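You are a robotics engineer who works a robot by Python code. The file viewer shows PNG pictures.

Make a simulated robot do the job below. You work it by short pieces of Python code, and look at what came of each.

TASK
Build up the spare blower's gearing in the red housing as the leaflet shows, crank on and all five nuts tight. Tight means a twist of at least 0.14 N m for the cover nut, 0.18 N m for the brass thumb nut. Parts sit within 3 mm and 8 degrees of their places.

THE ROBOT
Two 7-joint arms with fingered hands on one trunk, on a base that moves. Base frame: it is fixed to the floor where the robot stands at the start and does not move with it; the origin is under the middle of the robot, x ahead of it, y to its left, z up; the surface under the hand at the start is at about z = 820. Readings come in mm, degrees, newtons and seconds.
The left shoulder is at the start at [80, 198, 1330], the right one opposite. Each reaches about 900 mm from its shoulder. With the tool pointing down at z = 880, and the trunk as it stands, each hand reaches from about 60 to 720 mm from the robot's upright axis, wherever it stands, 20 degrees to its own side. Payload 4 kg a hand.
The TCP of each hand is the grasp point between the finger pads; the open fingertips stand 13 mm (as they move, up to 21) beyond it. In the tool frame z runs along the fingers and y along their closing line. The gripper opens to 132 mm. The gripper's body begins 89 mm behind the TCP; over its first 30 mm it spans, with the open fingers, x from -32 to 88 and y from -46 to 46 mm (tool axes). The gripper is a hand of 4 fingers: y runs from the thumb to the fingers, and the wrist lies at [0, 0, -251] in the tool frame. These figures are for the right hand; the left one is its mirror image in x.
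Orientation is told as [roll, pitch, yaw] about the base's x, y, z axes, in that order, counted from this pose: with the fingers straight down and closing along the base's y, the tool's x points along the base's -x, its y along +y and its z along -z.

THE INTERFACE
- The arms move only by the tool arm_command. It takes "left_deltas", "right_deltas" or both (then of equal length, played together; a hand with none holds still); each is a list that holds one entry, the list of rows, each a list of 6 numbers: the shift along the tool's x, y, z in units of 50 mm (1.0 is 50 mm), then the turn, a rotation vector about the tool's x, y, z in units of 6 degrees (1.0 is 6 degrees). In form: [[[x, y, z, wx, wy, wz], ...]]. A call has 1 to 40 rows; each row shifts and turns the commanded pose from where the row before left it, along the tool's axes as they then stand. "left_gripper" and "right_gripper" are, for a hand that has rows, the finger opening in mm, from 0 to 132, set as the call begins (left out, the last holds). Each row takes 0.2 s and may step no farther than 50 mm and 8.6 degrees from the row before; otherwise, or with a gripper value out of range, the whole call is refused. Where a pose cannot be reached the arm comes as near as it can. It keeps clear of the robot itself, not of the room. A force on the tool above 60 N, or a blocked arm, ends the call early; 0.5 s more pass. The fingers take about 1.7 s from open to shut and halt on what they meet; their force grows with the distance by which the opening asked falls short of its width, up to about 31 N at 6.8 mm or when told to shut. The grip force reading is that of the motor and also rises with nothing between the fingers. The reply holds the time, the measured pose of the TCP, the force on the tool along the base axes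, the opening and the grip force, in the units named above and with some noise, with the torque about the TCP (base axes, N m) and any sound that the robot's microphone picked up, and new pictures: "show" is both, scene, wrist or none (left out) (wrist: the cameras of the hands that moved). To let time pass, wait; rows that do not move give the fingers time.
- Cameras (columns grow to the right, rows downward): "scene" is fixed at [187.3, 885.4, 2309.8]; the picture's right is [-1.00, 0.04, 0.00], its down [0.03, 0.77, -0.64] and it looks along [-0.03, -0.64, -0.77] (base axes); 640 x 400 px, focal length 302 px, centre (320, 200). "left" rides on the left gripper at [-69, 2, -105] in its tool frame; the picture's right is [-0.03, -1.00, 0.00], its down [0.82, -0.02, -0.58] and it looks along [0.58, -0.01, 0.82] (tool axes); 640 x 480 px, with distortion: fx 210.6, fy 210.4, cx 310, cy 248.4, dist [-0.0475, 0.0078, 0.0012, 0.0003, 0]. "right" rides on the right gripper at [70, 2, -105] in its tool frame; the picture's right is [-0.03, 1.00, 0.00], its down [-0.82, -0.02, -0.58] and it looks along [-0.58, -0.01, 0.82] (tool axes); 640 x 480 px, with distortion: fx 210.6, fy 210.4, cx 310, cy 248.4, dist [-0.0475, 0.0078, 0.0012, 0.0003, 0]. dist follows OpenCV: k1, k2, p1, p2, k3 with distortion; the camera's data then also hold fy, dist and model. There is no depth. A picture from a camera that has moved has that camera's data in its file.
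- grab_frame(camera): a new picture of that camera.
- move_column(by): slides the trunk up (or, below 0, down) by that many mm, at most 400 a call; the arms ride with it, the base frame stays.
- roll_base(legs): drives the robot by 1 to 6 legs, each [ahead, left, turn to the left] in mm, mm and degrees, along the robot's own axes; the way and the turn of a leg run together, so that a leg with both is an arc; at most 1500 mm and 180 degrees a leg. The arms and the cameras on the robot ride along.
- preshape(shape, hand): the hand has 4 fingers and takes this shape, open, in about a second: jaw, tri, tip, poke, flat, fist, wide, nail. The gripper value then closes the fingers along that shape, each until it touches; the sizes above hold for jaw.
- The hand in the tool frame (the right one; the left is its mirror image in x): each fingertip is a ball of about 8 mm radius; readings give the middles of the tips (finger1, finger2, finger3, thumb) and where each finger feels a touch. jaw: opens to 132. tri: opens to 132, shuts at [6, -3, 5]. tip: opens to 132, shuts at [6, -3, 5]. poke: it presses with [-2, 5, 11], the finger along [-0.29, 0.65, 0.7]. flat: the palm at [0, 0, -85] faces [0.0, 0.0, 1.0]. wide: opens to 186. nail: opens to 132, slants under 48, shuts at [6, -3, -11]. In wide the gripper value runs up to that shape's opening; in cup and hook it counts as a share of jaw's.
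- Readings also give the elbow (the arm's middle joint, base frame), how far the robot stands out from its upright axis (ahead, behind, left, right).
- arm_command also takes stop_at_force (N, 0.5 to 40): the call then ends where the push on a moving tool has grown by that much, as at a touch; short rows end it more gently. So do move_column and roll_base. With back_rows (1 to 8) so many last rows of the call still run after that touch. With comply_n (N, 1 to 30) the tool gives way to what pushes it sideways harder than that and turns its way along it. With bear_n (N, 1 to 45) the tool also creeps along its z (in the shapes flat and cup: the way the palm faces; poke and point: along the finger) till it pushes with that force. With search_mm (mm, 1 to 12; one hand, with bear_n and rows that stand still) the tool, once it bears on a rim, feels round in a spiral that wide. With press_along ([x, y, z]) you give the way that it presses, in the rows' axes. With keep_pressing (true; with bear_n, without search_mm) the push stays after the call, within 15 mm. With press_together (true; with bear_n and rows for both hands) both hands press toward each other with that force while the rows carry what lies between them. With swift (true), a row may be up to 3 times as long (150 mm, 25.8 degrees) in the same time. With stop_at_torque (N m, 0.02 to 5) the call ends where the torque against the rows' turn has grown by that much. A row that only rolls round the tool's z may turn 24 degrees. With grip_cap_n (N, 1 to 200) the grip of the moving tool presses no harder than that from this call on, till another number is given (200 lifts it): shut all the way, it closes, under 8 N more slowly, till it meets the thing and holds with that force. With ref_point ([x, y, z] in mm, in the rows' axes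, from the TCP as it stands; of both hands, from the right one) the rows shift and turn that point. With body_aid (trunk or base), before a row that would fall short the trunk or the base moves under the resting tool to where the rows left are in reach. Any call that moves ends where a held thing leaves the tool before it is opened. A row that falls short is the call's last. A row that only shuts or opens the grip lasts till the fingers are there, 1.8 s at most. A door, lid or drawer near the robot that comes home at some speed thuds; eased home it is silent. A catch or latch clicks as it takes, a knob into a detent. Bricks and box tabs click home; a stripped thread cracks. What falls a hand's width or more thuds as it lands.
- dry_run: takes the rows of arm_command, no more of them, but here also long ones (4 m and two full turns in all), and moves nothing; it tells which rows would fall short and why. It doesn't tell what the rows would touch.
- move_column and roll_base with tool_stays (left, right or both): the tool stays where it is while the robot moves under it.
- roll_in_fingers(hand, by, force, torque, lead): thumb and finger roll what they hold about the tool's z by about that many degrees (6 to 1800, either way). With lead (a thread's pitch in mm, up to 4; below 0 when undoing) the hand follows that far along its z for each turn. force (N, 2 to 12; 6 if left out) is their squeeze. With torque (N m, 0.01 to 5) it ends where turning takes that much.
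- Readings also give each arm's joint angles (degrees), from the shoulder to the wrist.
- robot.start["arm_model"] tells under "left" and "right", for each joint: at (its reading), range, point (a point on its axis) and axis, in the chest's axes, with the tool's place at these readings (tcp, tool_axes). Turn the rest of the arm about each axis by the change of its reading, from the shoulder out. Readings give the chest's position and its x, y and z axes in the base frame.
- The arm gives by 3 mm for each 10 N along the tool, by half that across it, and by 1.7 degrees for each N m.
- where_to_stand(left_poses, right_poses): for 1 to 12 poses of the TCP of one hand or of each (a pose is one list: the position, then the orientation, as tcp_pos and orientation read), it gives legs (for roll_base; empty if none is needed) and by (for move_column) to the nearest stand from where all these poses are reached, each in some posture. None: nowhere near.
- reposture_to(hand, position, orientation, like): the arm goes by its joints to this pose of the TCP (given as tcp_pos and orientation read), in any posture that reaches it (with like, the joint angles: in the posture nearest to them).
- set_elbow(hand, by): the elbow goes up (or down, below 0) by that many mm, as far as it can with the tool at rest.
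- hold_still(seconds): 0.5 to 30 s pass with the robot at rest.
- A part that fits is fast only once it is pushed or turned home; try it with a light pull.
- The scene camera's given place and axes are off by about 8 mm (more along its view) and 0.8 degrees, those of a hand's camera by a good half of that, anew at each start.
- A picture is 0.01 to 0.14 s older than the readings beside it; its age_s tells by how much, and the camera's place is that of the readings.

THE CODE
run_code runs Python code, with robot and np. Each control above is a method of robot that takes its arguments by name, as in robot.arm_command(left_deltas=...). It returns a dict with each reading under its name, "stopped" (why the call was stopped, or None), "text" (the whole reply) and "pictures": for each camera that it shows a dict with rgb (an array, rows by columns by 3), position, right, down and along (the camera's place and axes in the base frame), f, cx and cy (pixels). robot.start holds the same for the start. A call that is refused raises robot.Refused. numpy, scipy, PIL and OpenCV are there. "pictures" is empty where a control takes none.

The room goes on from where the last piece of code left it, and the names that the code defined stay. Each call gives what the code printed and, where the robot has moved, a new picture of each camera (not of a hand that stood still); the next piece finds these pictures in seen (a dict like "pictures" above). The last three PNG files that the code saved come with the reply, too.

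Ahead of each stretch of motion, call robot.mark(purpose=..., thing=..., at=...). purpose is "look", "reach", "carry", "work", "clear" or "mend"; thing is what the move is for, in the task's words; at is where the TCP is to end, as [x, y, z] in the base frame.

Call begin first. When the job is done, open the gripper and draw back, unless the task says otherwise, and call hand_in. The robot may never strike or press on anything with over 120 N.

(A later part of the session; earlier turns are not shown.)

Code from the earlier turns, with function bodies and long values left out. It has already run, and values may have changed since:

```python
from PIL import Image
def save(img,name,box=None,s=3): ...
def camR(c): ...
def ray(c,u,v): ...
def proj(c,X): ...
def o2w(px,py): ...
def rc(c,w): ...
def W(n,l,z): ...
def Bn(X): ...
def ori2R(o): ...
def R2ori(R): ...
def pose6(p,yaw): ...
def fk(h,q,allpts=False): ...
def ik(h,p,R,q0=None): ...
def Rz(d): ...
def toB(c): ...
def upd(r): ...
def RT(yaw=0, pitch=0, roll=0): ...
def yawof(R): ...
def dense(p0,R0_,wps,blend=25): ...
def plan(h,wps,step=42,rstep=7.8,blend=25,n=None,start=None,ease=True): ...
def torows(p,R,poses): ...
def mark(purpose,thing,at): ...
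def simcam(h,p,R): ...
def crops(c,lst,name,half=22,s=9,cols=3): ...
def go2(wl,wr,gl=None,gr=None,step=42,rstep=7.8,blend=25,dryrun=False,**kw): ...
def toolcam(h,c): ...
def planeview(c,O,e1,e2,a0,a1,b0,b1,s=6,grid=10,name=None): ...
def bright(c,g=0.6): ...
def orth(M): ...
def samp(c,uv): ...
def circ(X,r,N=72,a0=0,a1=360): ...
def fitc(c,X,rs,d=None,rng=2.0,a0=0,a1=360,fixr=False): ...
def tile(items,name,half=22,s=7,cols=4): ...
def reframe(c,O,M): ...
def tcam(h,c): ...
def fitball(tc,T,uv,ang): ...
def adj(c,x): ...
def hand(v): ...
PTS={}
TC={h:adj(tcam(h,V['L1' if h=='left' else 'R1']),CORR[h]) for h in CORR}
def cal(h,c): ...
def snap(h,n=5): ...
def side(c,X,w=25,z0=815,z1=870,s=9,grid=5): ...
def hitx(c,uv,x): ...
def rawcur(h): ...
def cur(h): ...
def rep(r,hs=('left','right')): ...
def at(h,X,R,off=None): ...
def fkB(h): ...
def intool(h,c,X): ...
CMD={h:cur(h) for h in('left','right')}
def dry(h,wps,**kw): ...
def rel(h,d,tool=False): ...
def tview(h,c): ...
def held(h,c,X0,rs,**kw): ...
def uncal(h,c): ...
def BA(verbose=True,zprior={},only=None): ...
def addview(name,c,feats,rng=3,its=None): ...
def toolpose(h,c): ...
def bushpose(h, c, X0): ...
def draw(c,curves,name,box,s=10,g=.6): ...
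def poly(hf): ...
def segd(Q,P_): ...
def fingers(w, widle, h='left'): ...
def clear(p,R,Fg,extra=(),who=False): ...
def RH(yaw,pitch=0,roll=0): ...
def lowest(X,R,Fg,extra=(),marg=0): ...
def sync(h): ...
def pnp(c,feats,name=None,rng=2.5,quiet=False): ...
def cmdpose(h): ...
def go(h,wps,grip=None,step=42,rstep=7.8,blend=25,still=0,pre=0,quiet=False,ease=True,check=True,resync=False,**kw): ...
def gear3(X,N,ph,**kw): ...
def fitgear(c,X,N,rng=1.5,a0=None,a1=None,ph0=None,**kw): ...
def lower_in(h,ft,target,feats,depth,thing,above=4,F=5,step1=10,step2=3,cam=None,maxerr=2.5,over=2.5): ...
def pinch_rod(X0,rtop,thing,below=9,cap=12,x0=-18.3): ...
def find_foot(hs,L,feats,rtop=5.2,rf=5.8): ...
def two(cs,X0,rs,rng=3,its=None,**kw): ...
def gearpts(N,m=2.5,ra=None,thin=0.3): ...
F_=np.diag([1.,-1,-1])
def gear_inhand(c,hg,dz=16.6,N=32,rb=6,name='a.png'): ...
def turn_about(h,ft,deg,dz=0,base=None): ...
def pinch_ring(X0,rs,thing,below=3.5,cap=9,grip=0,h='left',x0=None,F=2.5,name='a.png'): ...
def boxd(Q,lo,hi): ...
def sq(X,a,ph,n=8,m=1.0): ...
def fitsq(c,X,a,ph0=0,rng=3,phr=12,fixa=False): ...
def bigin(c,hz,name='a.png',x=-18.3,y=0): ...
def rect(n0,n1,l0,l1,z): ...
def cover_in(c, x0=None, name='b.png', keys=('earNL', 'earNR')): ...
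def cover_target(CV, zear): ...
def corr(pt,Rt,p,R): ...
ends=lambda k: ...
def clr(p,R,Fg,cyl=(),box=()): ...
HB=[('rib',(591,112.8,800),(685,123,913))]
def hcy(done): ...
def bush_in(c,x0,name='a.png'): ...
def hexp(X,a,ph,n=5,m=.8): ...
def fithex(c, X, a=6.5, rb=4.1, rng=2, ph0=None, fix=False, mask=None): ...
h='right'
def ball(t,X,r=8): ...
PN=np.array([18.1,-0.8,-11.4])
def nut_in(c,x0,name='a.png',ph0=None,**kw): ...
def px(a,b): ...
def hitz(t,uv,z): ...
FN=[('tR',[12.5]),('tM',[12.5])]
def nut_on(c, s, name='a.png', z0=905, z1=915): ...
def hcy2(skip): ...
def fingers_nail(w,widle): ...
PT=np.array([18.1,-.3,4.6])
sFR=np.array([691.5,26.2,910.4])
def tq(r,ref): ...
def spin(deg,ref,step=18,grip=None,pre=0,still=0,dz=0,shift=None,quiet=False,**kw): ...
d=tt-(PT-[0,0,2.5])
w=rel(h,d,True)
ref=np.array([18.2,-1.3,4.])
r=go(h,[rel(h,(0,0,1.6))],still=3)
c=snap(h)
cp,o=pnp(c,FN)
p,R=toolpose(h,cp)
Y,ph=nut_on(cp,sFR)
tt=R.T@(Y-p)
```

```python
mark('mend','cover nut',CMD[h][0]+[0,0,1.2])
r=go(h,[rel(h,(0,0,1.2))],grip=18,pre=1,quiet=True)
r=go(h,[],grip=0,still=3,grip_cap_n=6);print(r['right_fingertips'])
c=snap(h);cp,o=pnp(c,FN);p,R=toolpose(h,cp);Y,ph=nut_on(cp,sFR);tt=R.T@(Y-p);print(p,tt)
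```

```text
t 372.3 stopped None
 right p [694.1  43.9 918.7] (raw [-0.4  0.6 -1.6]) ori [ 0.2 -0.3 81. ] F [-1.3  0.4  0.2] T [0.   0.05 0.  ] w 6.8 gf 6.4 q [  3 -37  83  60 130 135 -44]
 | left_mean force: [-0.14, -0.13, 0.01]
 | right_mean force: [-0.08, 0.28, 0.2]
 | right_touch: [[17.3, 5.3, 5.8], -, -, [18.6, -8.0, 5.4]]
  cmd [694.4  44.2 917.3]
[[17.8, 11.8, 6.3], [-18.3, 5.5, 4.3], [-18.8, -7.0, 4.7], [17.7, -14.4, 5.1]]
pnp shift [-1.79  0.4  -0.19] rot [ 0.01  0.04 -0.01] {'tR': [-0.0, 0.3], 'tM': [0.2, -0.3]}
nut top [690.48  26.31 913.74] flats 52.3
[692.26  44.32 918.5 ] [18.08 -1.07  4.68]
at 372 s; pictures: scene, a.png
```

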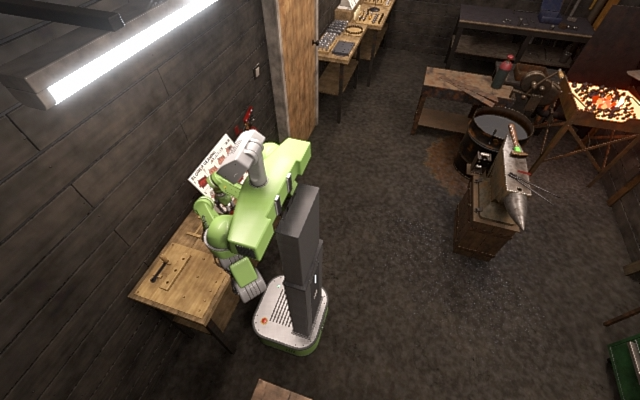

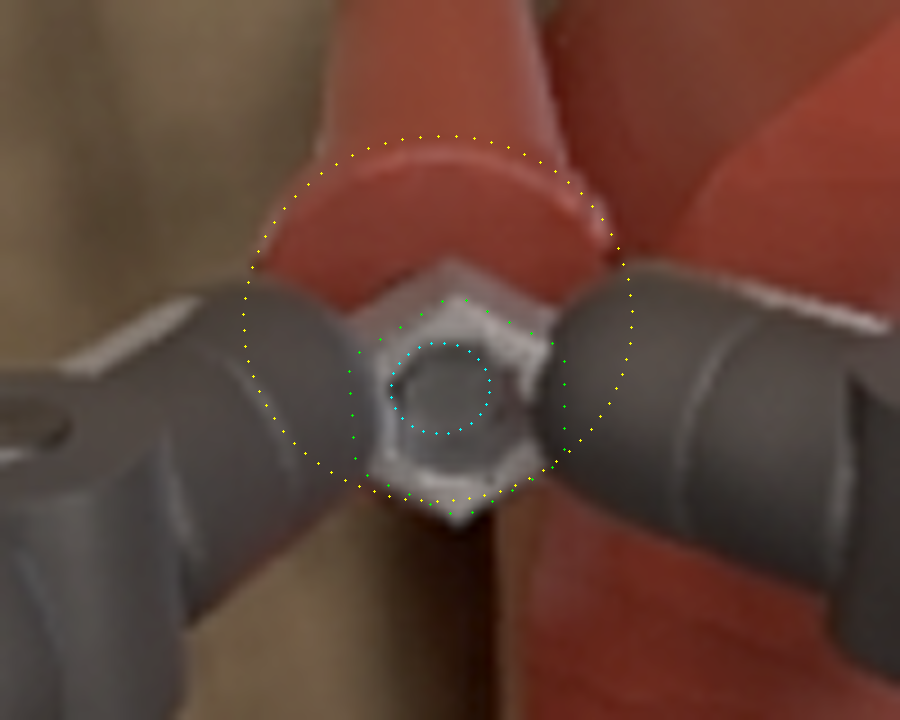

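```python
ref=np.array([18.1,-1.1,5.]);mark('work','cover nut',CMD[h][0])
r=spin(205,ref,step=8.4,shift=(0,-.6,0),stop_at_torque=.15,bear_n=2,still=1)
c=snap(h);cp,o=pnp(c,FN);p,R=toolpose(h,cp);Y,ph=nut_on(cp,sFR);tt=R.T@(Y-p);print(p,tt,r['right_fingertips'])
```

```text
t 378.0 stopped None
 right p [684.7  10.4 915.5] (raw [-1.5  0.   0.2]) ori [  -0.1    0.2 -124.3] F [ 1.  -1.   2.5] T [ 0.02 -0.06  0.01] w 7.5 gf 6.1 q [  9 -19  47  90 105 165 130]
 | right_touch: [[18.5, 5.1, 7.3], -, -, [18.9, -8.6, 4.8]]
  torque on the axis 0.035
pnp shift [-0.08 -0.52  2.98] rot [-0.02 -0.   -0.04] {'tR': [1.0, 0.2], 'tM': [-0.6, -0.0]}
nut top [692.46  25.56 914.46] flats 34.9
[684.58   9.84 918.52] [17.42 -2.32  4.11] [[17.9, 10.1, 6.2], [-18.3, 5.5, 4.3], [-18.8, -7.0, 4.7], [17.7, -14.4, 5.1]]
at 378 s; pictures: scene, right, a.png
```

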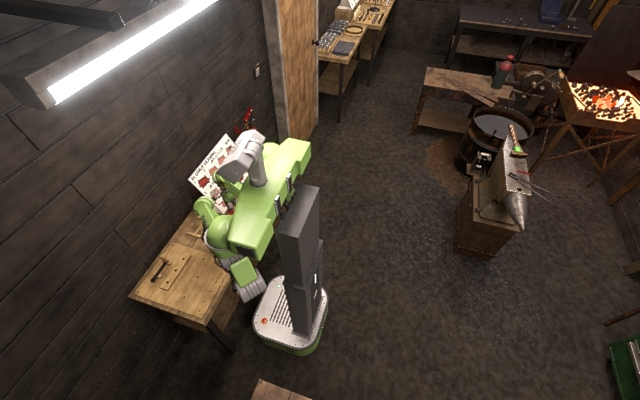

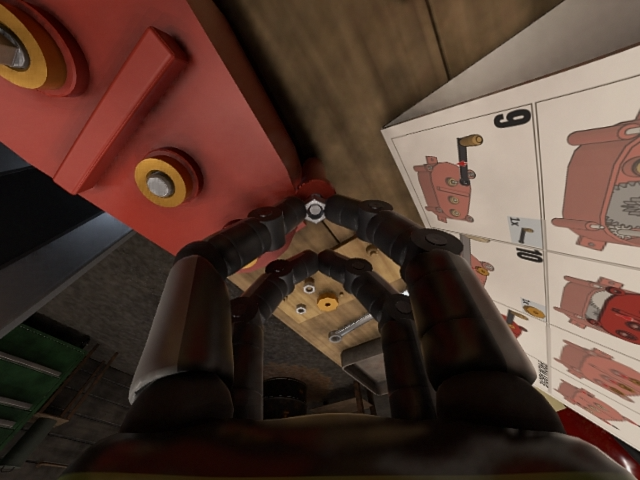

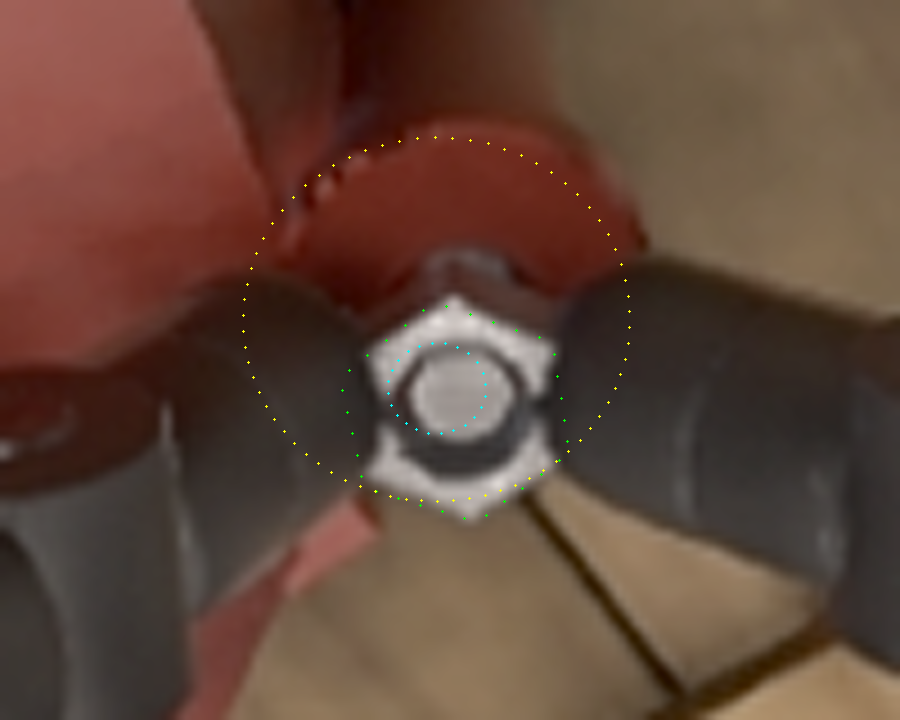

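```python
def nut_rel(c,x0=(18,-1,4.5),name='a.png',dz0=2.):
    # nut top against the stud's tip, both seen in one picture (tool frame)
    cc=reframe(tview(h,c),np.zeros(3),F_);X,ph,a=fithex(cc,F_@np.array(x0,float),rng=2,fix=True,rb=4.4,mask=lambda q:np.abs(q[:,1])<5.5)
    Xs,rr=fitc(cc,X-[0,0,dz0],[3.1],rng=1.5,fixr=True)
    v=Xs-cc['position'];k=((X[:2]-cc['position'][:2])@v[:2])/(v[:2]@v[:2]);Z=cc['position']+k*v
    print('nut',(F_@X).round(2),'flats',round(ph,1),'stud',(F_@Z).round(2),'nut top above stud tip %.2f'%(X[2]-Z[2]))
    if name:
        u=proj(cc,X)[0].astype(int);draw(cc,[hexp(X,6.5,ph)[0],circ(Z,3.1,24),circ(X,4.4,24)],name,(u[0]-40,u[1]-35,u[0]+40,u[1]+25),11,.7)
    return F_@X,ph,X[2]-Z[2]
nut_rel(c,name='b.png')
mark('work','cover nut',CMD[h][0]+[0,0,1.6])
r=go(h,[rel(h,(0,0,1.6))],still=3)
c=snap(h);nut_rel(c)
```

```text
nut [17.56 -1.99  4.5 ] flats 32.4 stud [17.56 -1.97  6.3 ] nut top above stud tip 1.80
t 378.8 stopped None
 right p [685.5  11.1 916.8] (raw [-2.  -0.7 -0.8]) ori [   0.     0.  -124.3] F [-1.  -0.9  0.6] T [-0.01  0.01  0.04] w 7.5 gf 6.3 q [  9 -20  48  90 105 165 130]
 | left_mean force: [-0.08, -0.13, -0.19]
 | right_mean force: [-1.31, -0.96, 0.79]
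 | right_touch: [[17.4, 3.8, 5.9], -, -, [19.1, -9.3, 4.6]]
  cmd [683.9  10.4 917.2]
nut [17.45 -2.18  4.5 ] flats 32.3 stud [17.45 -2.21  6.27] nut top above stud tip 1.77
at 379 s; pictures: scene, b.png, a.png
```

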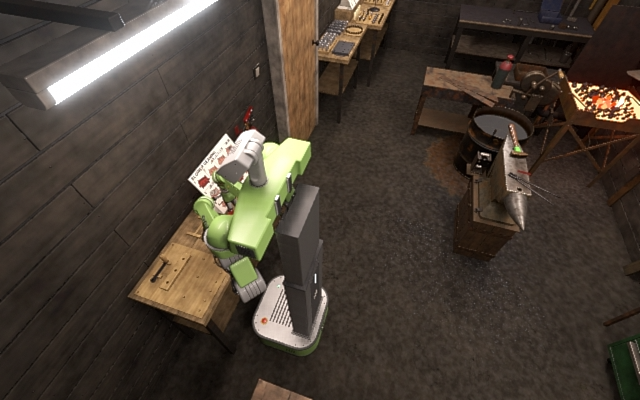

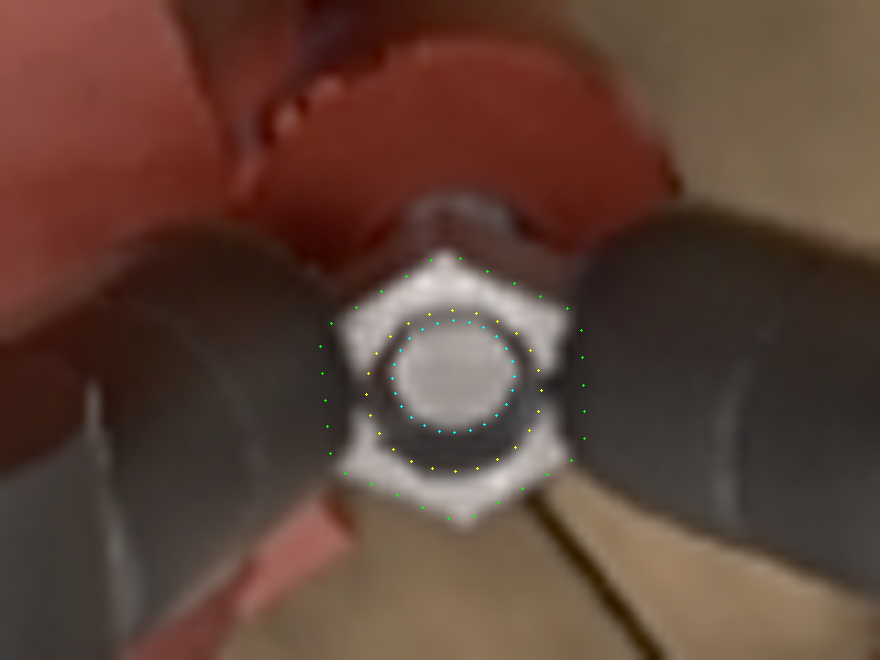

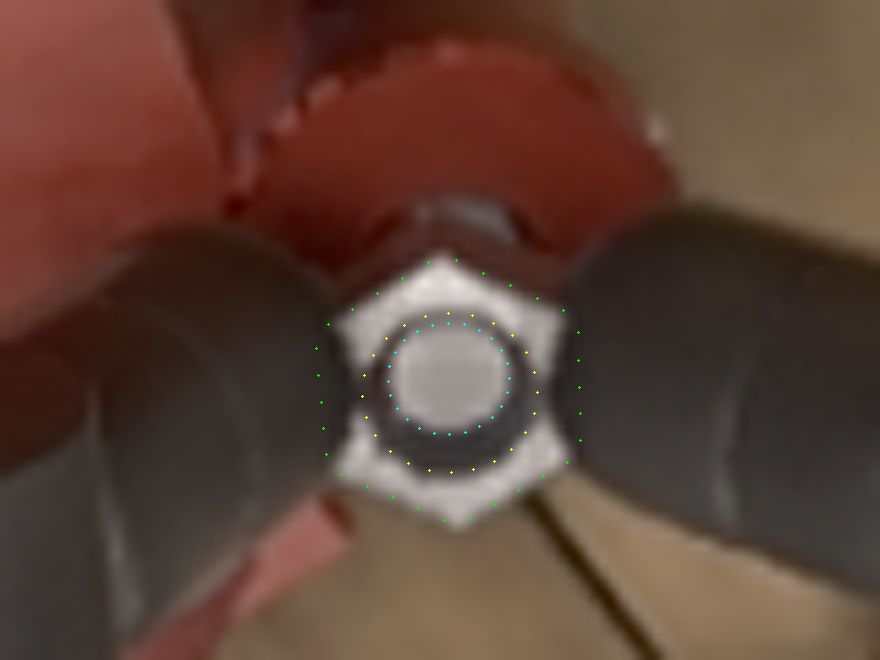

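```python
ref=np.array([17.6,-1.6,5.]);mark('work','cover nut',CMD[h][0])
r=spin(-234,ref,step=20,grip=20,pre=1,swift=True,still=1)
c=snap(h);nut_rel(c,name='b.png')
```

```text
t 382.7 stopped None
 right p [685.6  41.2 917.2] (raw [-0.4  1.2 -0.9]) ori [  0.   -0.1 110.1] F [-0.7  0.1 -0.2] T [ 0.02 -0.   -0.01] w 20.4 gf 0.1 q [  4 -39  83  62 130 134 -73]
  torque on the axis 0.0
nut [17.12 -0.5   4.5 ] flats 38.1 stud [17.23  0.91  7.35] nut top above stud tip 2.85
at 383 s; pictures: scene, right, b.png
```

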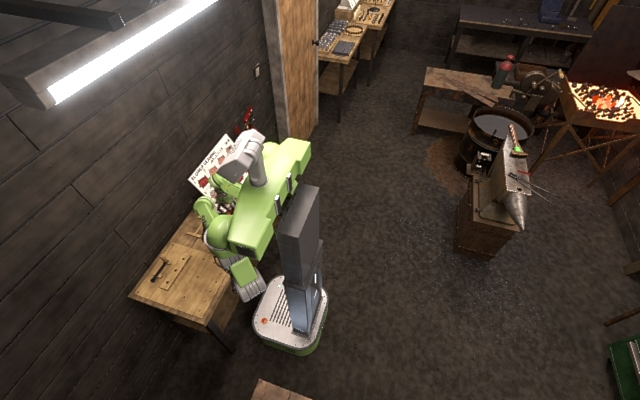

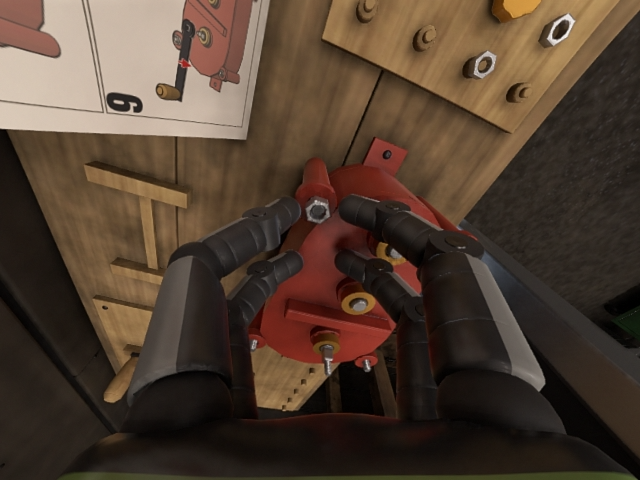

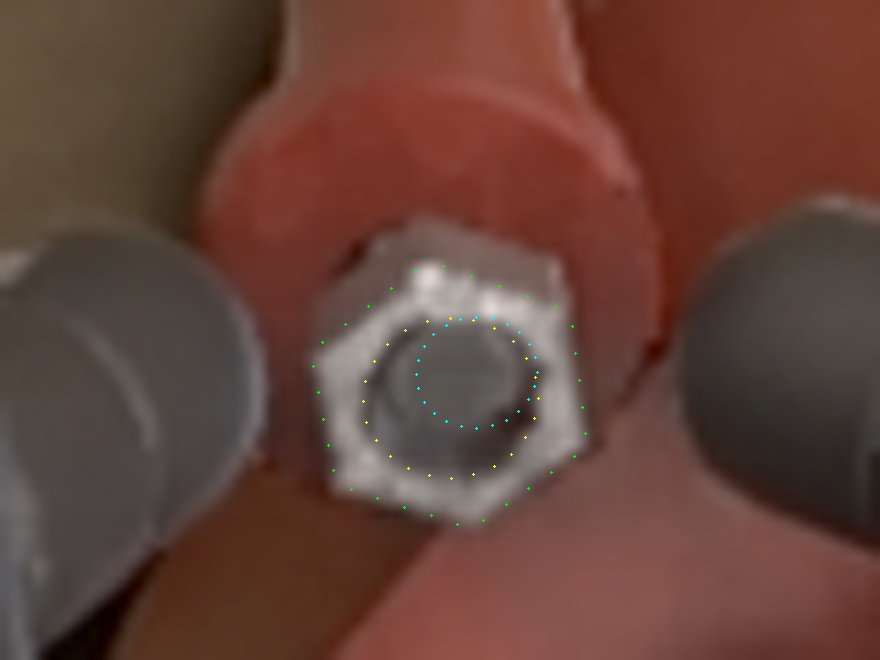

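```python
ref=np.array([17.6,-1.0,5.]);mark('work','cover nut',CMD[h][0])
r=go(h,[rel(h,(-.3,0,0),True)],grip=0,still=2,grip_cap_n=8);print(r['right_fingertips'])
r=spin(234,ref,step=8.4,stop_at_torque=.15,bear_n=2,still=1)
c=snap(h);nut_rel(c);print(r['right_fingertips'])
```

```text
t 384.2 stopped None
 right p [685.8  41.2 918.3] (raw [-1.2  1.4 -2. ]) ori [  0.   -0.2 109.8] F [ 0.1 -0.3  0.5] T [ 0.03 -0.01  0.04] w 8.6 gf 3.6 q [  4 -40  83  62 130 134 -73]
 | left_mean force: [-0.18, -0.29, -0.11]
 | right_mean force: [-0.23, -0.02, 0.52]
 | right_touch: [[16.3, 5.3, 4.9], -, -, [19.0, -8.4, 5.6]]
  cmd [685.2  42.1 916.7]
[[17.7, 11.7, 4.3], [-17.7, 5.6, 5.1], [-17.8, -7.5, 4.9], [18.7, -15.1, 5.4]]
t 390.2 stopped None
 right p [684.5  12.2 913.7] (raw [-1.4 -1.6  0.5]) ori [   0.3    0.2 -124.2] F [1.1 0.2 1.8] T [ 0.04 -0.01 -0.01] w 8.3 gf 8.4 q [  9 -18  45  92 105 165 130]
 | right_touch: [[18.2, 5.7, 6.3], -, -, [19.0, -8.1, 4.3]]
  torque on the axis 0.005
nut [16.72 -1.    4.5 ] flats 36.4 stud [16.73 -0.87  5.82] nut top above stud tip 1.32
[[17.7, 10.7, 3.8], [-17.5, 3.9, 4.7], [-17.2, -7.3, 5.3], [17.6, -13.1, 3.5]]
at 390 s; pictures: scene, right, a.png
```

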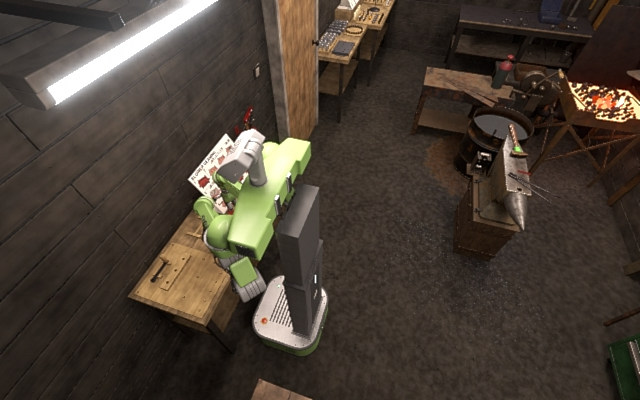

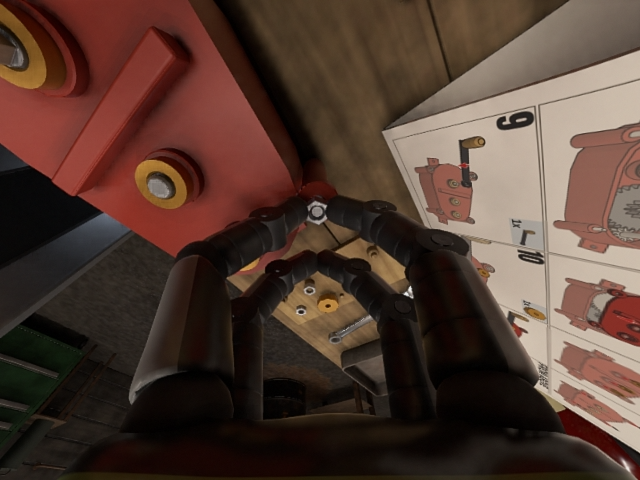

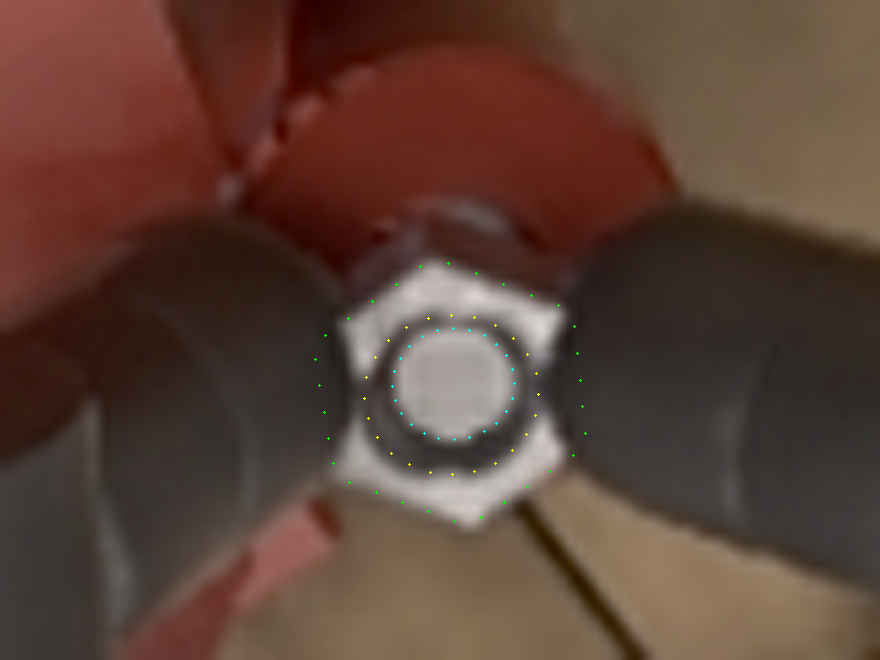

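```python
def touches(r):
    l=[q for q in r['text'].split('\n') if q.startswith(h+'_touch')];return l[0].split(':',1)[1] if l else 'none'
def cycle(deg,ref,up=0,cap=8,opn=20,step=14,tmax=.12,show='a.png',back=None,z0=5.5):
    r=spin(-(deg if back is None else back),ref,step=20,grip=opn,pre=1,swift=True,dz=-up,quiet=True)
    if r['stopped']: rep(r,(h,));return r,None
    r=go(h,[],grip=0,still=2,grip_cap_n=cap,quiet=True);print('pinch',touches(r),r[h+'_width'],Bn(r[h+'_mean force']).round(1) if h+'_mean force' in r else '')
    t=[q for q in (r.get(h+'_touch') or []) if q is not None and len(q)==3] if isinstance(r.get(h+'_touch'),list) else []
    r=spin(deg,ref,step=step,stop_at_torque=tmax,swift=True,still=1)
    c=snap(h);return r,nut_rel(c,(ref[0],ref[1],z0),show,dz0=.5)
print(type(r.get('right_touch')),r.get('right_touch'))
ref=np.array([17.6,-1.0,5.])
r,o=cycle(234,ref,up=1.5)
```

```text
<class 'list'> [[18.2, 5.7, 6.3], None, None, [19.0, -8.1, 4.3]]
pinch  [[17.4, 6.2, 4.8], -, -, [19.3, -7.9, 4.5]] 6.0 [0.5 0.3 0.2]
t 399.6 stopped None
 right p [683.2  13.  916. ] (raw [-1.2 -1.5 -0.7]) ori [   0.2   -0.2 -123.9] F [0.5 1.2 0.4] T [-0.05  0.02  0.01] w 6.1 gf 7.7 q [  9 -19  46  91 105 165 130]
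 | right_touch: [[18.6, 6.5, 4.0], -, -, [19.1, -6.7, 5.3]]
  torque on the axis 0.008
nut [17.06 -0.54  5.5 ] flats 39.7 stud [17.07 -0.46  6.05] nut top above stud tip 0.55
at 400 s; pictures: scene, a.png
```

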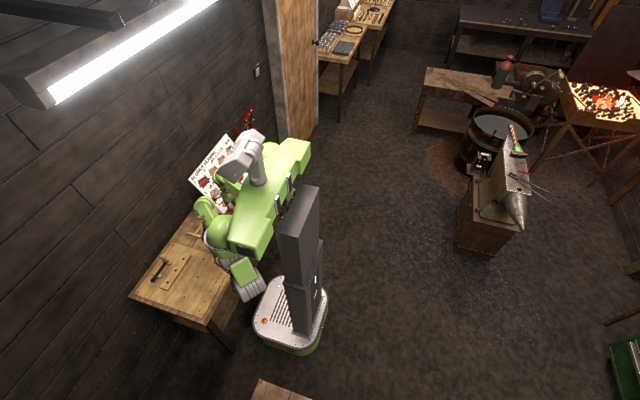

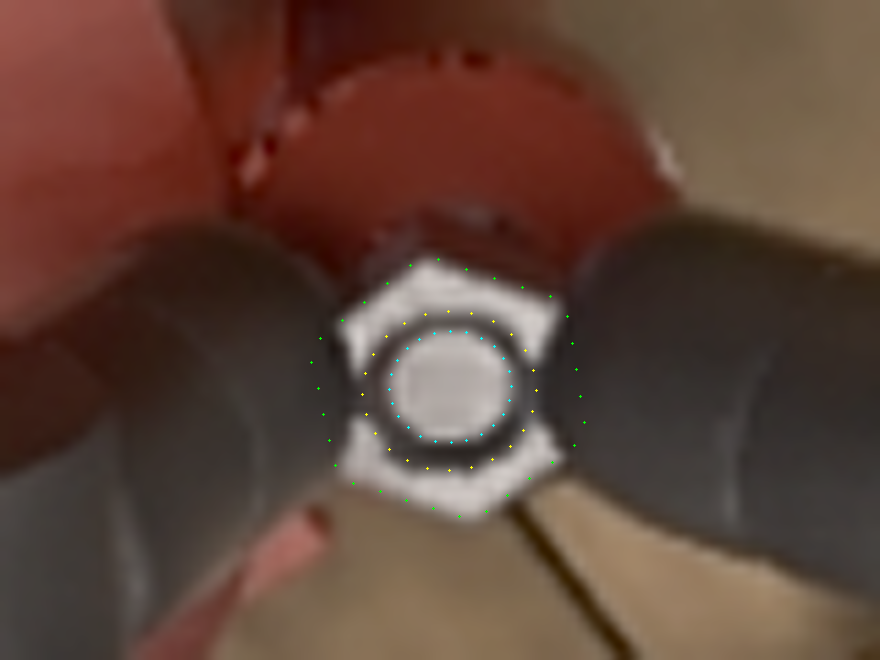

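```python
ims=[]
for i in range(3):
    r,o=cycle(237,ref,cap=6,show='a.png',z0=6+.8*i)
    ims.append(np.array(Image.open('a.png'))[::2,::2])
    tz=[q[2] for q in r['right_touch'] if q] if r.get('right_touch') else []
    if r['stopped'] or o is None or len(tz)<2 or max(tz)>10: break
Image.fromarray(np.hstack(ims)).save('b.png')
```

```text
pinch  [[17.5, 7.8, 8.4], -, -, [18.9, -8.3, 5.3]] 7.9 [-0.2 -0.2  0.1]
t 408.9 stopped None
 right p [683.5  12.5 916.7] (raw [-0.4 -1.5 -1.7]) ori [   0.2   -0.2 -124.2] F [ 1.4 -1.3  0. ] T [-0.01 -0.   -0.03] w 8.0 gf 5.9 q [  9 -24  55  84 115 154 140]
 | right_touch: [[18.3, 5.3, 5.3], -, -, [19.0, -7.8, 4.7]]
  torque on the axis 0.003
nut [17.1  -1.45  6.  ] flats 37.0 stud [17.1  -1.34  6.04] nut top above stud tip 0.04
pinch  [[18.1, 7.9, 10.1], -, -, [18.8, -8.1, 6.0]] 6.2 [ 0.  -0.3  0.4]
t 418.2 stopped None
 right p [685.1  11.  916.6] (raw [-1.4 -1.7  0.1]) ori [   0.3    0.1 -124.5] F [2.4 0.1 3.4] T [ 0.01 -0.03 -0.03] w 6.1 gf 4.9 q [  9 -20  48  90 108 162 134]
 | right_touch: [[18.6, 3.9, 8.7], -, -, [19.8, -8.8, 9.4]]
  torque on the axis 0.005
nut [17.68 -2.69  6.8 ] flats 42.8 stud [17.7  -1.73  9.29] nut top above stud tip 2.49
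pinch  [[17.4, 5.8, 7.0], -, -, [20.6, -8.0, 7.2]] 6.3 [-0.2  0.1  0.3]
t 427.2 stopped None
 right p [683.6  11.6 917.3] (raw [-0.7 -0.1 -2.4]) ori [   0.2    0.2 -124. ] F [ 1.3 -0.4  2.2] T [ 0.04 -0.02  0.  ] w 7.4 gf 4.9 q [  9 -25  56  84 116 153 141]
 | right_touch: [[18.2, 4.0, 8.3], -, -, [19.0, -8.1, 8.4]]
  torque on the axis 0.023
nut [17.73 -0.96  7.6 ] flats 42.8 stud [17.73 -0.9   6.4 ] nut top above stud tip -1.20
at 427 s; pictures: scene, a.png, b.png
```

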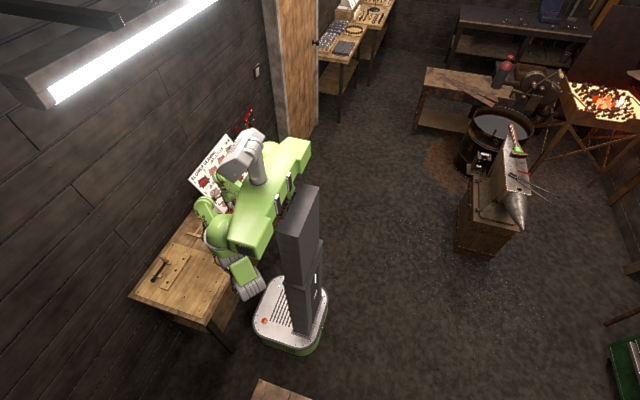

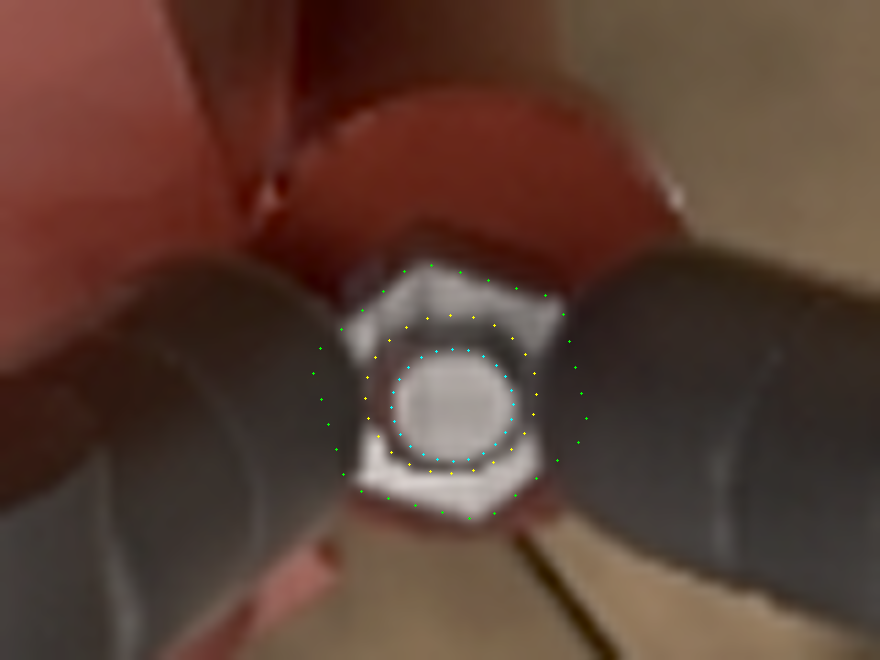

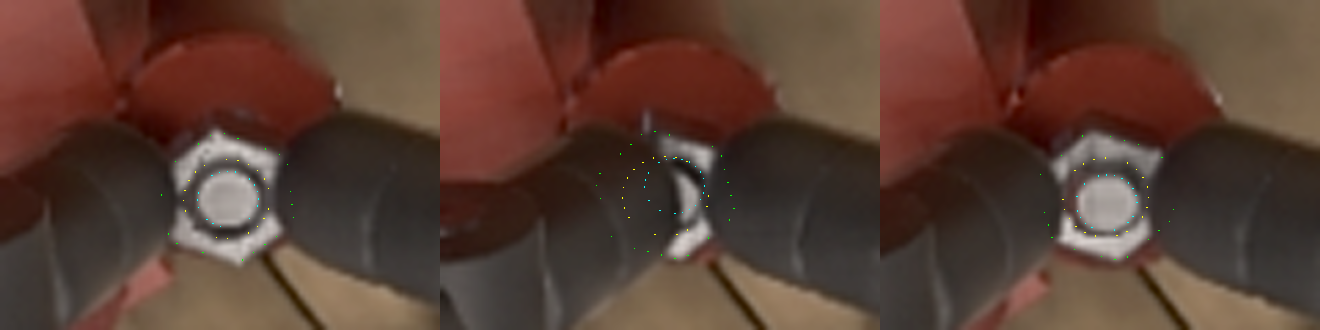

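```python
t=TC['right']
def hitx2(uv,x):
    rr=ray(t,*uv);o=t['position'];return (o+rr*(x-o[0])/rr[0]).round(1)
print('closed: thumb DIP',hitx2((245,216),27),'f1 DIP',hitx2((397,212),27),'f1 PIP',hitx2((471,244),28),'idle DIP',hitx2((272,272),-9),hitx2((371,271),-9))
print('open 23: thumb DIP',hitx2((228,216),27),'f1 DIP',hitx2((408,212),27),'f1 PIP',hitx2((490,250),28))
```

```text
closed: thumb DIP [ 27.  -33.  -18.7] f1 DIP [ 27.   34.  -17.9] f1 PIP [ 28.   49.9 -45. ] idle DIP [ -9.  -26.2 -15.4] [ -9.  28. -16.]
open 23: thumb DIP [ 27.  -40.8 -18.2] f1 DIP [ 27.   38.9 -18. ] f1 PIP [ 28.   54.  -48.6]
at 427 s; pictures: none, as the robot has not moved
```

```python
def fingers_nail(w,widle):
    out=[]
    for x,y0 in((18,w),(-18,widle)):
        for sg in(1,-1):
            J=np.array([(y0,-11.3),(y0+21.3,-17),(43+.55*y0,-45),(35,-90)])
            for i,rad in enumerate((8.3,9,9.5)):
                for t_ in np.linspace(0,1,8): q=J[i]*(1-t_)+J[i+1]*t_;out.append((x,sg*q[0],q[1],rad))
    return np.array(out)
for k in ('studFR','studNR','studFL','studNL'):
    X=PTS[k]*[1,1,0]+[0,0,909.5]
    print(k,[(y,float(min(clr(at(h,X,RT(y),(18,0,-11.3)),RT(y),f,hcy2(k),HB)[0] for f in(fingers_nail(12.5,6),fingers_nail(18,18))))) for y in range(-180,181,10)])
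```

```text
studFR [(-180, -2.9), (-170, -4.2), (-160, -7.8), (-150, -10.8), (-140, -11.8), (-130, -9.2), (-120, -3.2), (-110, -2.3), (-100, -5.1), (-90, -4.4), (-80, -0.6), (-70, 5.4), (-60, 11.8), (-50, 18.2), (-40, 23.9), (-30, 28.1), (-20, 31.0), (-10, 33.2), (0, 32.4), (10, 29.6), (20, 23.7), (30, 19.3), (40, 15.9), (50, 9.7), (60, 3.1), (70, -2.3), (80, -5.1), (90, -4.4), (100, -0.6), (110, -6.5), (120, -9.2), (130, -10.8), (140, -10.4), (150, -5.8), (160, -3.1), (170, -2.5), (180, -2.9)]
studNR [(-180, 30.6), (-170, 31.1), (-160, 29.0), (-150, 26.1), (-140, 22.0), (-130, 16.5), (-120, 10.2), (-110, 3.6), (-100, -2.3), (-90, -6.5), (-80, -7.0), (-70, -3.6), (-60, -4.2), (-50, -9.2), (-40, -11.8), (-30, -11.7), (-20, -9.0), (-10, -5.5), (0, -4.2), (10, -4.0), (20, -4.9), (30, -7.9), (40, -11.7), (50, -11.6), (60, -9.9), (70, -6.4), (80, -2.3), (90, -6.5), (100, -7.0), (110, -3.6), (120, 2.1), (130, 8.7), (140, 15.0), (150, 17.8), (160, 22.1), (170, 27.9), (180, 30.6)]
studFL [(-180, 7.4), (-170, 9.6), (-160, 5.7), (-150, 4.9), (-140, 10.0), (-130, 10.7), (-120, 6.0), (-110, 0.4), (-100, -2.6), (-90, -2.4), (-80, 5.8), (-70, 8.3), (-60, 4.8), (-50, 6.1), (-40, 12.7), (-30, 19.9), (-20, 17.1), (-10, 17.1), (0, 20.3), (10, 25.7), (20, 32.2), (30, 39.0), (40, 45.9), (50, 46.3), (60, 40.5), (70, 33.8), (80, 27.3), (90, 21.4), (100, 14.4), (110, 8.3), (120, 6.2), (130, 9.2), (140, 4.0), (150, -3.2), (160, -1.6), (170, 1.2), (180, 7.4)]
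studNL [(-180, 20.2), (-170, 17.4), (-160, 17.7), (-150, 20.5), (-140, 12.1), (-130, 6.0), (-120, 5.2), (-110, 7.9), (-100, 4.2), (-90, -3.5), (-80, -2.9), (-70, -0.1), (-60, 6.0), (-50, 10.2), (-40, 9.5), (-30, 5.2), (-20, 6.4), (-10, 10.1), (0, 5.7), (10, -0.2), (20, -3.1), (30, -3.4), (40, 4.5), (50, 7.8), (60, 5.2), (70, 7.9), (80, 14.5), (90, 21.3), (100, 27.2), (110, 33.7), (120, 40.4), (130, 45.8), (140, 45.4), (150, 38.6), (160, 31.8), (170, 25.4), (180, 20.2)]
at 427 s; pictures: none, as the robot has not moved
```

```python
mark('work','cover nut',at(h,sFR*[1,1,0]+[0,0,909.6],RT(54),PN))
r=spin(-178,ref,step=20,grip=20,pre=1,swift=True,dz=-22,quiet=True);print(r['stopped'],CMD[h][0],yawof(CMD[h][1]))
r=upd(robot.preshape(shape='nail',hand='right'))
r=go(h,[rel(h,(0,0,-32))],grip=20,pre=1,step=12);print(r['right_fingertips'])
c=snap(h);cp,o=pnp(c,FN);p,R=toolpose(h,cp);print(p)
X,ph,dzn=nut_rel(c,(18,-.6,p[2]-909),dz0=-1.5)
```

```text
None [701.85  41.83 936.75] [ 0.16 -0.14 54.3 ]
t 435.2 stopped None
 right p [700.7  40.1 905.9] (raw [-0.5  0.7 -0.5]) ori [ 0.2 -0.2 54.1] F [ 0.3 -1.1 -1.9] T [-0.02  0.02  0.01] w 19.2 gf 0.1 q [  4 -34  79  59 132 132 -16]
  cmd [701.8  41.8 904.8]
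[[18.1, 17.5, -10.4], [-18.0, 18.0, -11.5], [-17.8, -17.5, -11.1], [18.2, -17.6, -9.3]]
pnp shift [-0.84  1.01  0.31] rot [-0.    0.02  0.01] {'tR': [0.2, 0.1], 'tM': [-0.1, -0.1]}
[699.88  41.11 906.21]
nut [17.35 -1.22 -2.79] flats 44.4 stud [17.37 -0.67 -5.76] nut top above stud tip -2.97
at 435 s; pictures: scene, right, a.png
```

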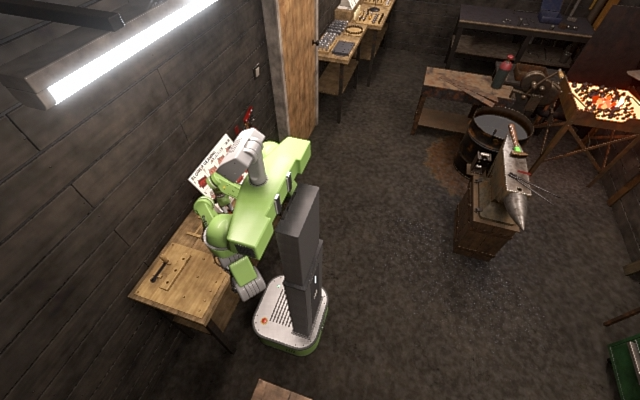

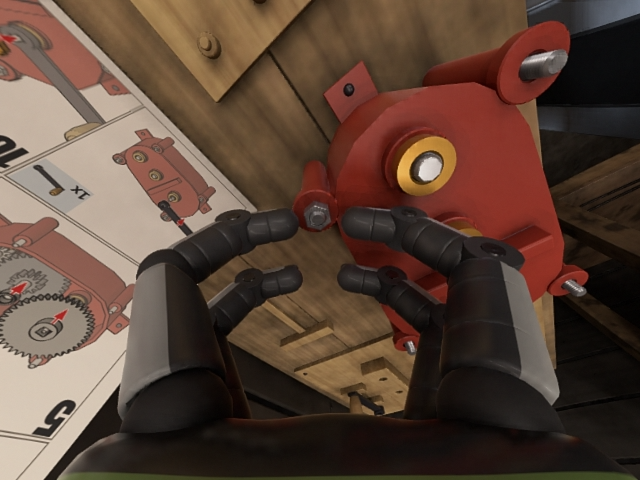

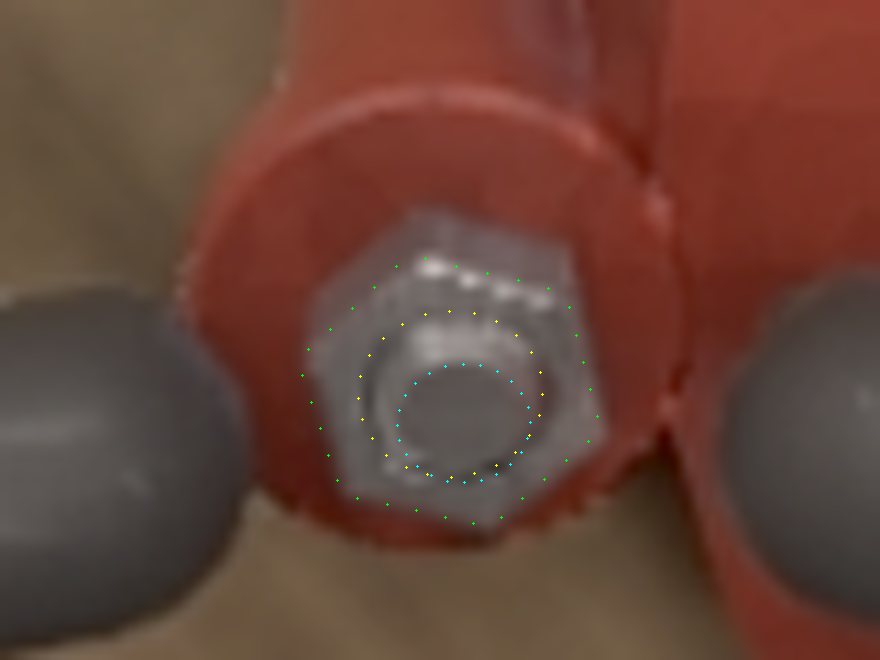

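```python
w=rel(h,(-.6,-.4,7.5),True);mark('work','cover nut',w[0])
r=go(h,[w],step=4,stop_at_force=2.5,quiet=True);print(r['stopped'])
r=go(h,[],grip=0,still=3,grip_cap_n=10);print(r['right_fingertips'])
c=snap(h);cp,o=pnp(c,FN);p,R=toolpose(h,cp);print(p)
X,ph,dzn=nut_rel(c,(18,-.6,p[2]-908.6),dz0=-1.5)
```

```text
None
t 437.4 stopped None
 right p [701.7  40.3 899.5] (raw [-0.3 -0.2 -2.2]) ori [ 0.1 -0.  54.1] F [ 1.  -0.7  0. ] T [-0.    0.01  0.  ] w 6.4 gf 10.2 q [  4 -33  77  60 133 130 -15]
 | left_mean force: [-0.11, 0.11, 0.09]
 | right_mean force: [0.01, -0.03, 0.8]
 | right_touch: [[17.0, 7.2, -9.2], -, -, [18.6, -7.1, -10.8]]
  cmd [702.5  42.1 897.3]
[[18.3, 12.8, -11.5], [-18.5, 6.6, -11.3], [-18.5, -5.7, -10.9], [18.7, -13.1, -10.5]]
pnp shift [-0.74  0.1  -0.73] rot [ 0.03  0.   -0.02] {'tR': [0.1, 0.3], 'tM': [-0.0, -0.4]}
[700.91  40.37 898.69]
nut [17.41 -0.72 -9.91] flats 44.9 stud [17.48  0.39 -8.42] nut top above stud tip 1.50
at 437 s; pictures: scene, right, a.png
```

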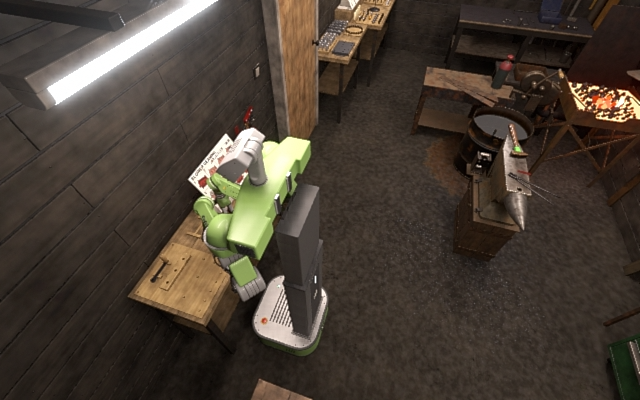

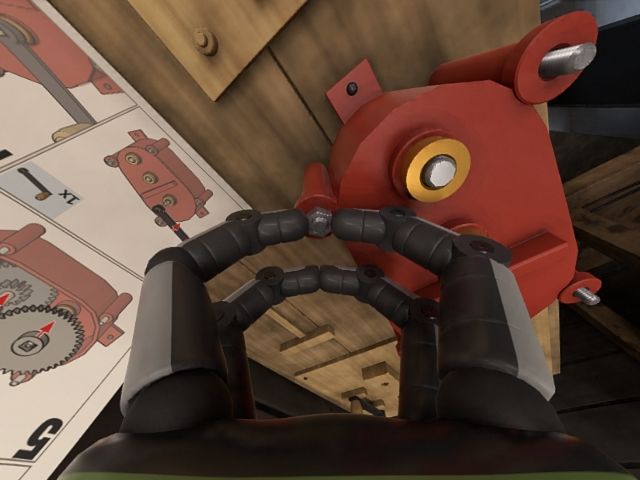

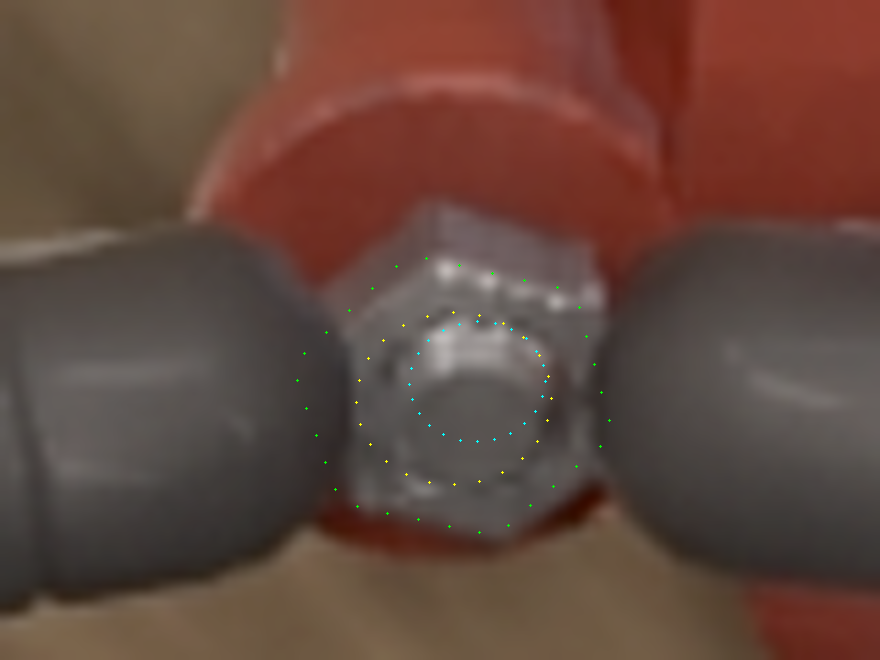

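```python
refN=np.array([17.6,-.3,-10.]);mark('work','cover nut',CMD[h][0])
r=spin(120,refN,step=10,stop_at_torque=.12,swift=True,still=1)
c=snap(h);nut_rel(c,(17.6,-.3,-9.6),dz0=-2);ims=[np.array(Image.open('a.png'))[::2,::2]]
if not r['stopped']:
    r,o=cycle(120,refN,cap=10,step=10,z0=-9.3);ims.append(np.array(Image.open('a.png'))[::2,::2])
Image.fromarray(np.hstack(ims)).save('b.png')
```

```text
t 440.2 stopped None
 right p [698.6  12.  898.2] (raw [-0.6 -2.5  0.8]) ori [  0.   -0.4 -66.1] F [ 0.5 -3.   2. ] T [ 0.08 -0.02  0.01] w 4.3 gf 10.0 q [  8 -23  57  77 124 143  92]
 | right_touch: [[15.6, 7.1, -7.0], -, -, [19.8, -6.2, -9.8]]
  torque on the axis -0.003
nut [16.97  0.21 -9.6 ] flats 35.8 stud [ 16.97   0.18 -11.76] nut top above stud tip -2.16
pinch  [[19.5, 11.9, -2.8], -, -, [18.2, -14.5, -3.1]] 10.2 [ 0.8 -1.   0.3]
t 446.9 stopped None
 right p [699.3  11.2 899. ] (raw [-0.5 -0.2  0.6]) ori [  0.4   0.1 -66.3] F [ 0.3 -2.2  3.5] T [ 0.1  -0.01  0.03] w 2.7 gf 9.9 q [  9 -20  52  80 122 146  89]
 | right_touch: [[16.3, 5.9, -4.7], -, -, [18.5, -6.9, -8.1]]
  torque on the axis 0.018
nut [17.75 -0.17 -9.3 ] flats 30.6 stud [17.71 -1.32 -7.36] nut top above stud tip 1.94
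at 447 s; pictures: scene, right, a.png, b.png
```

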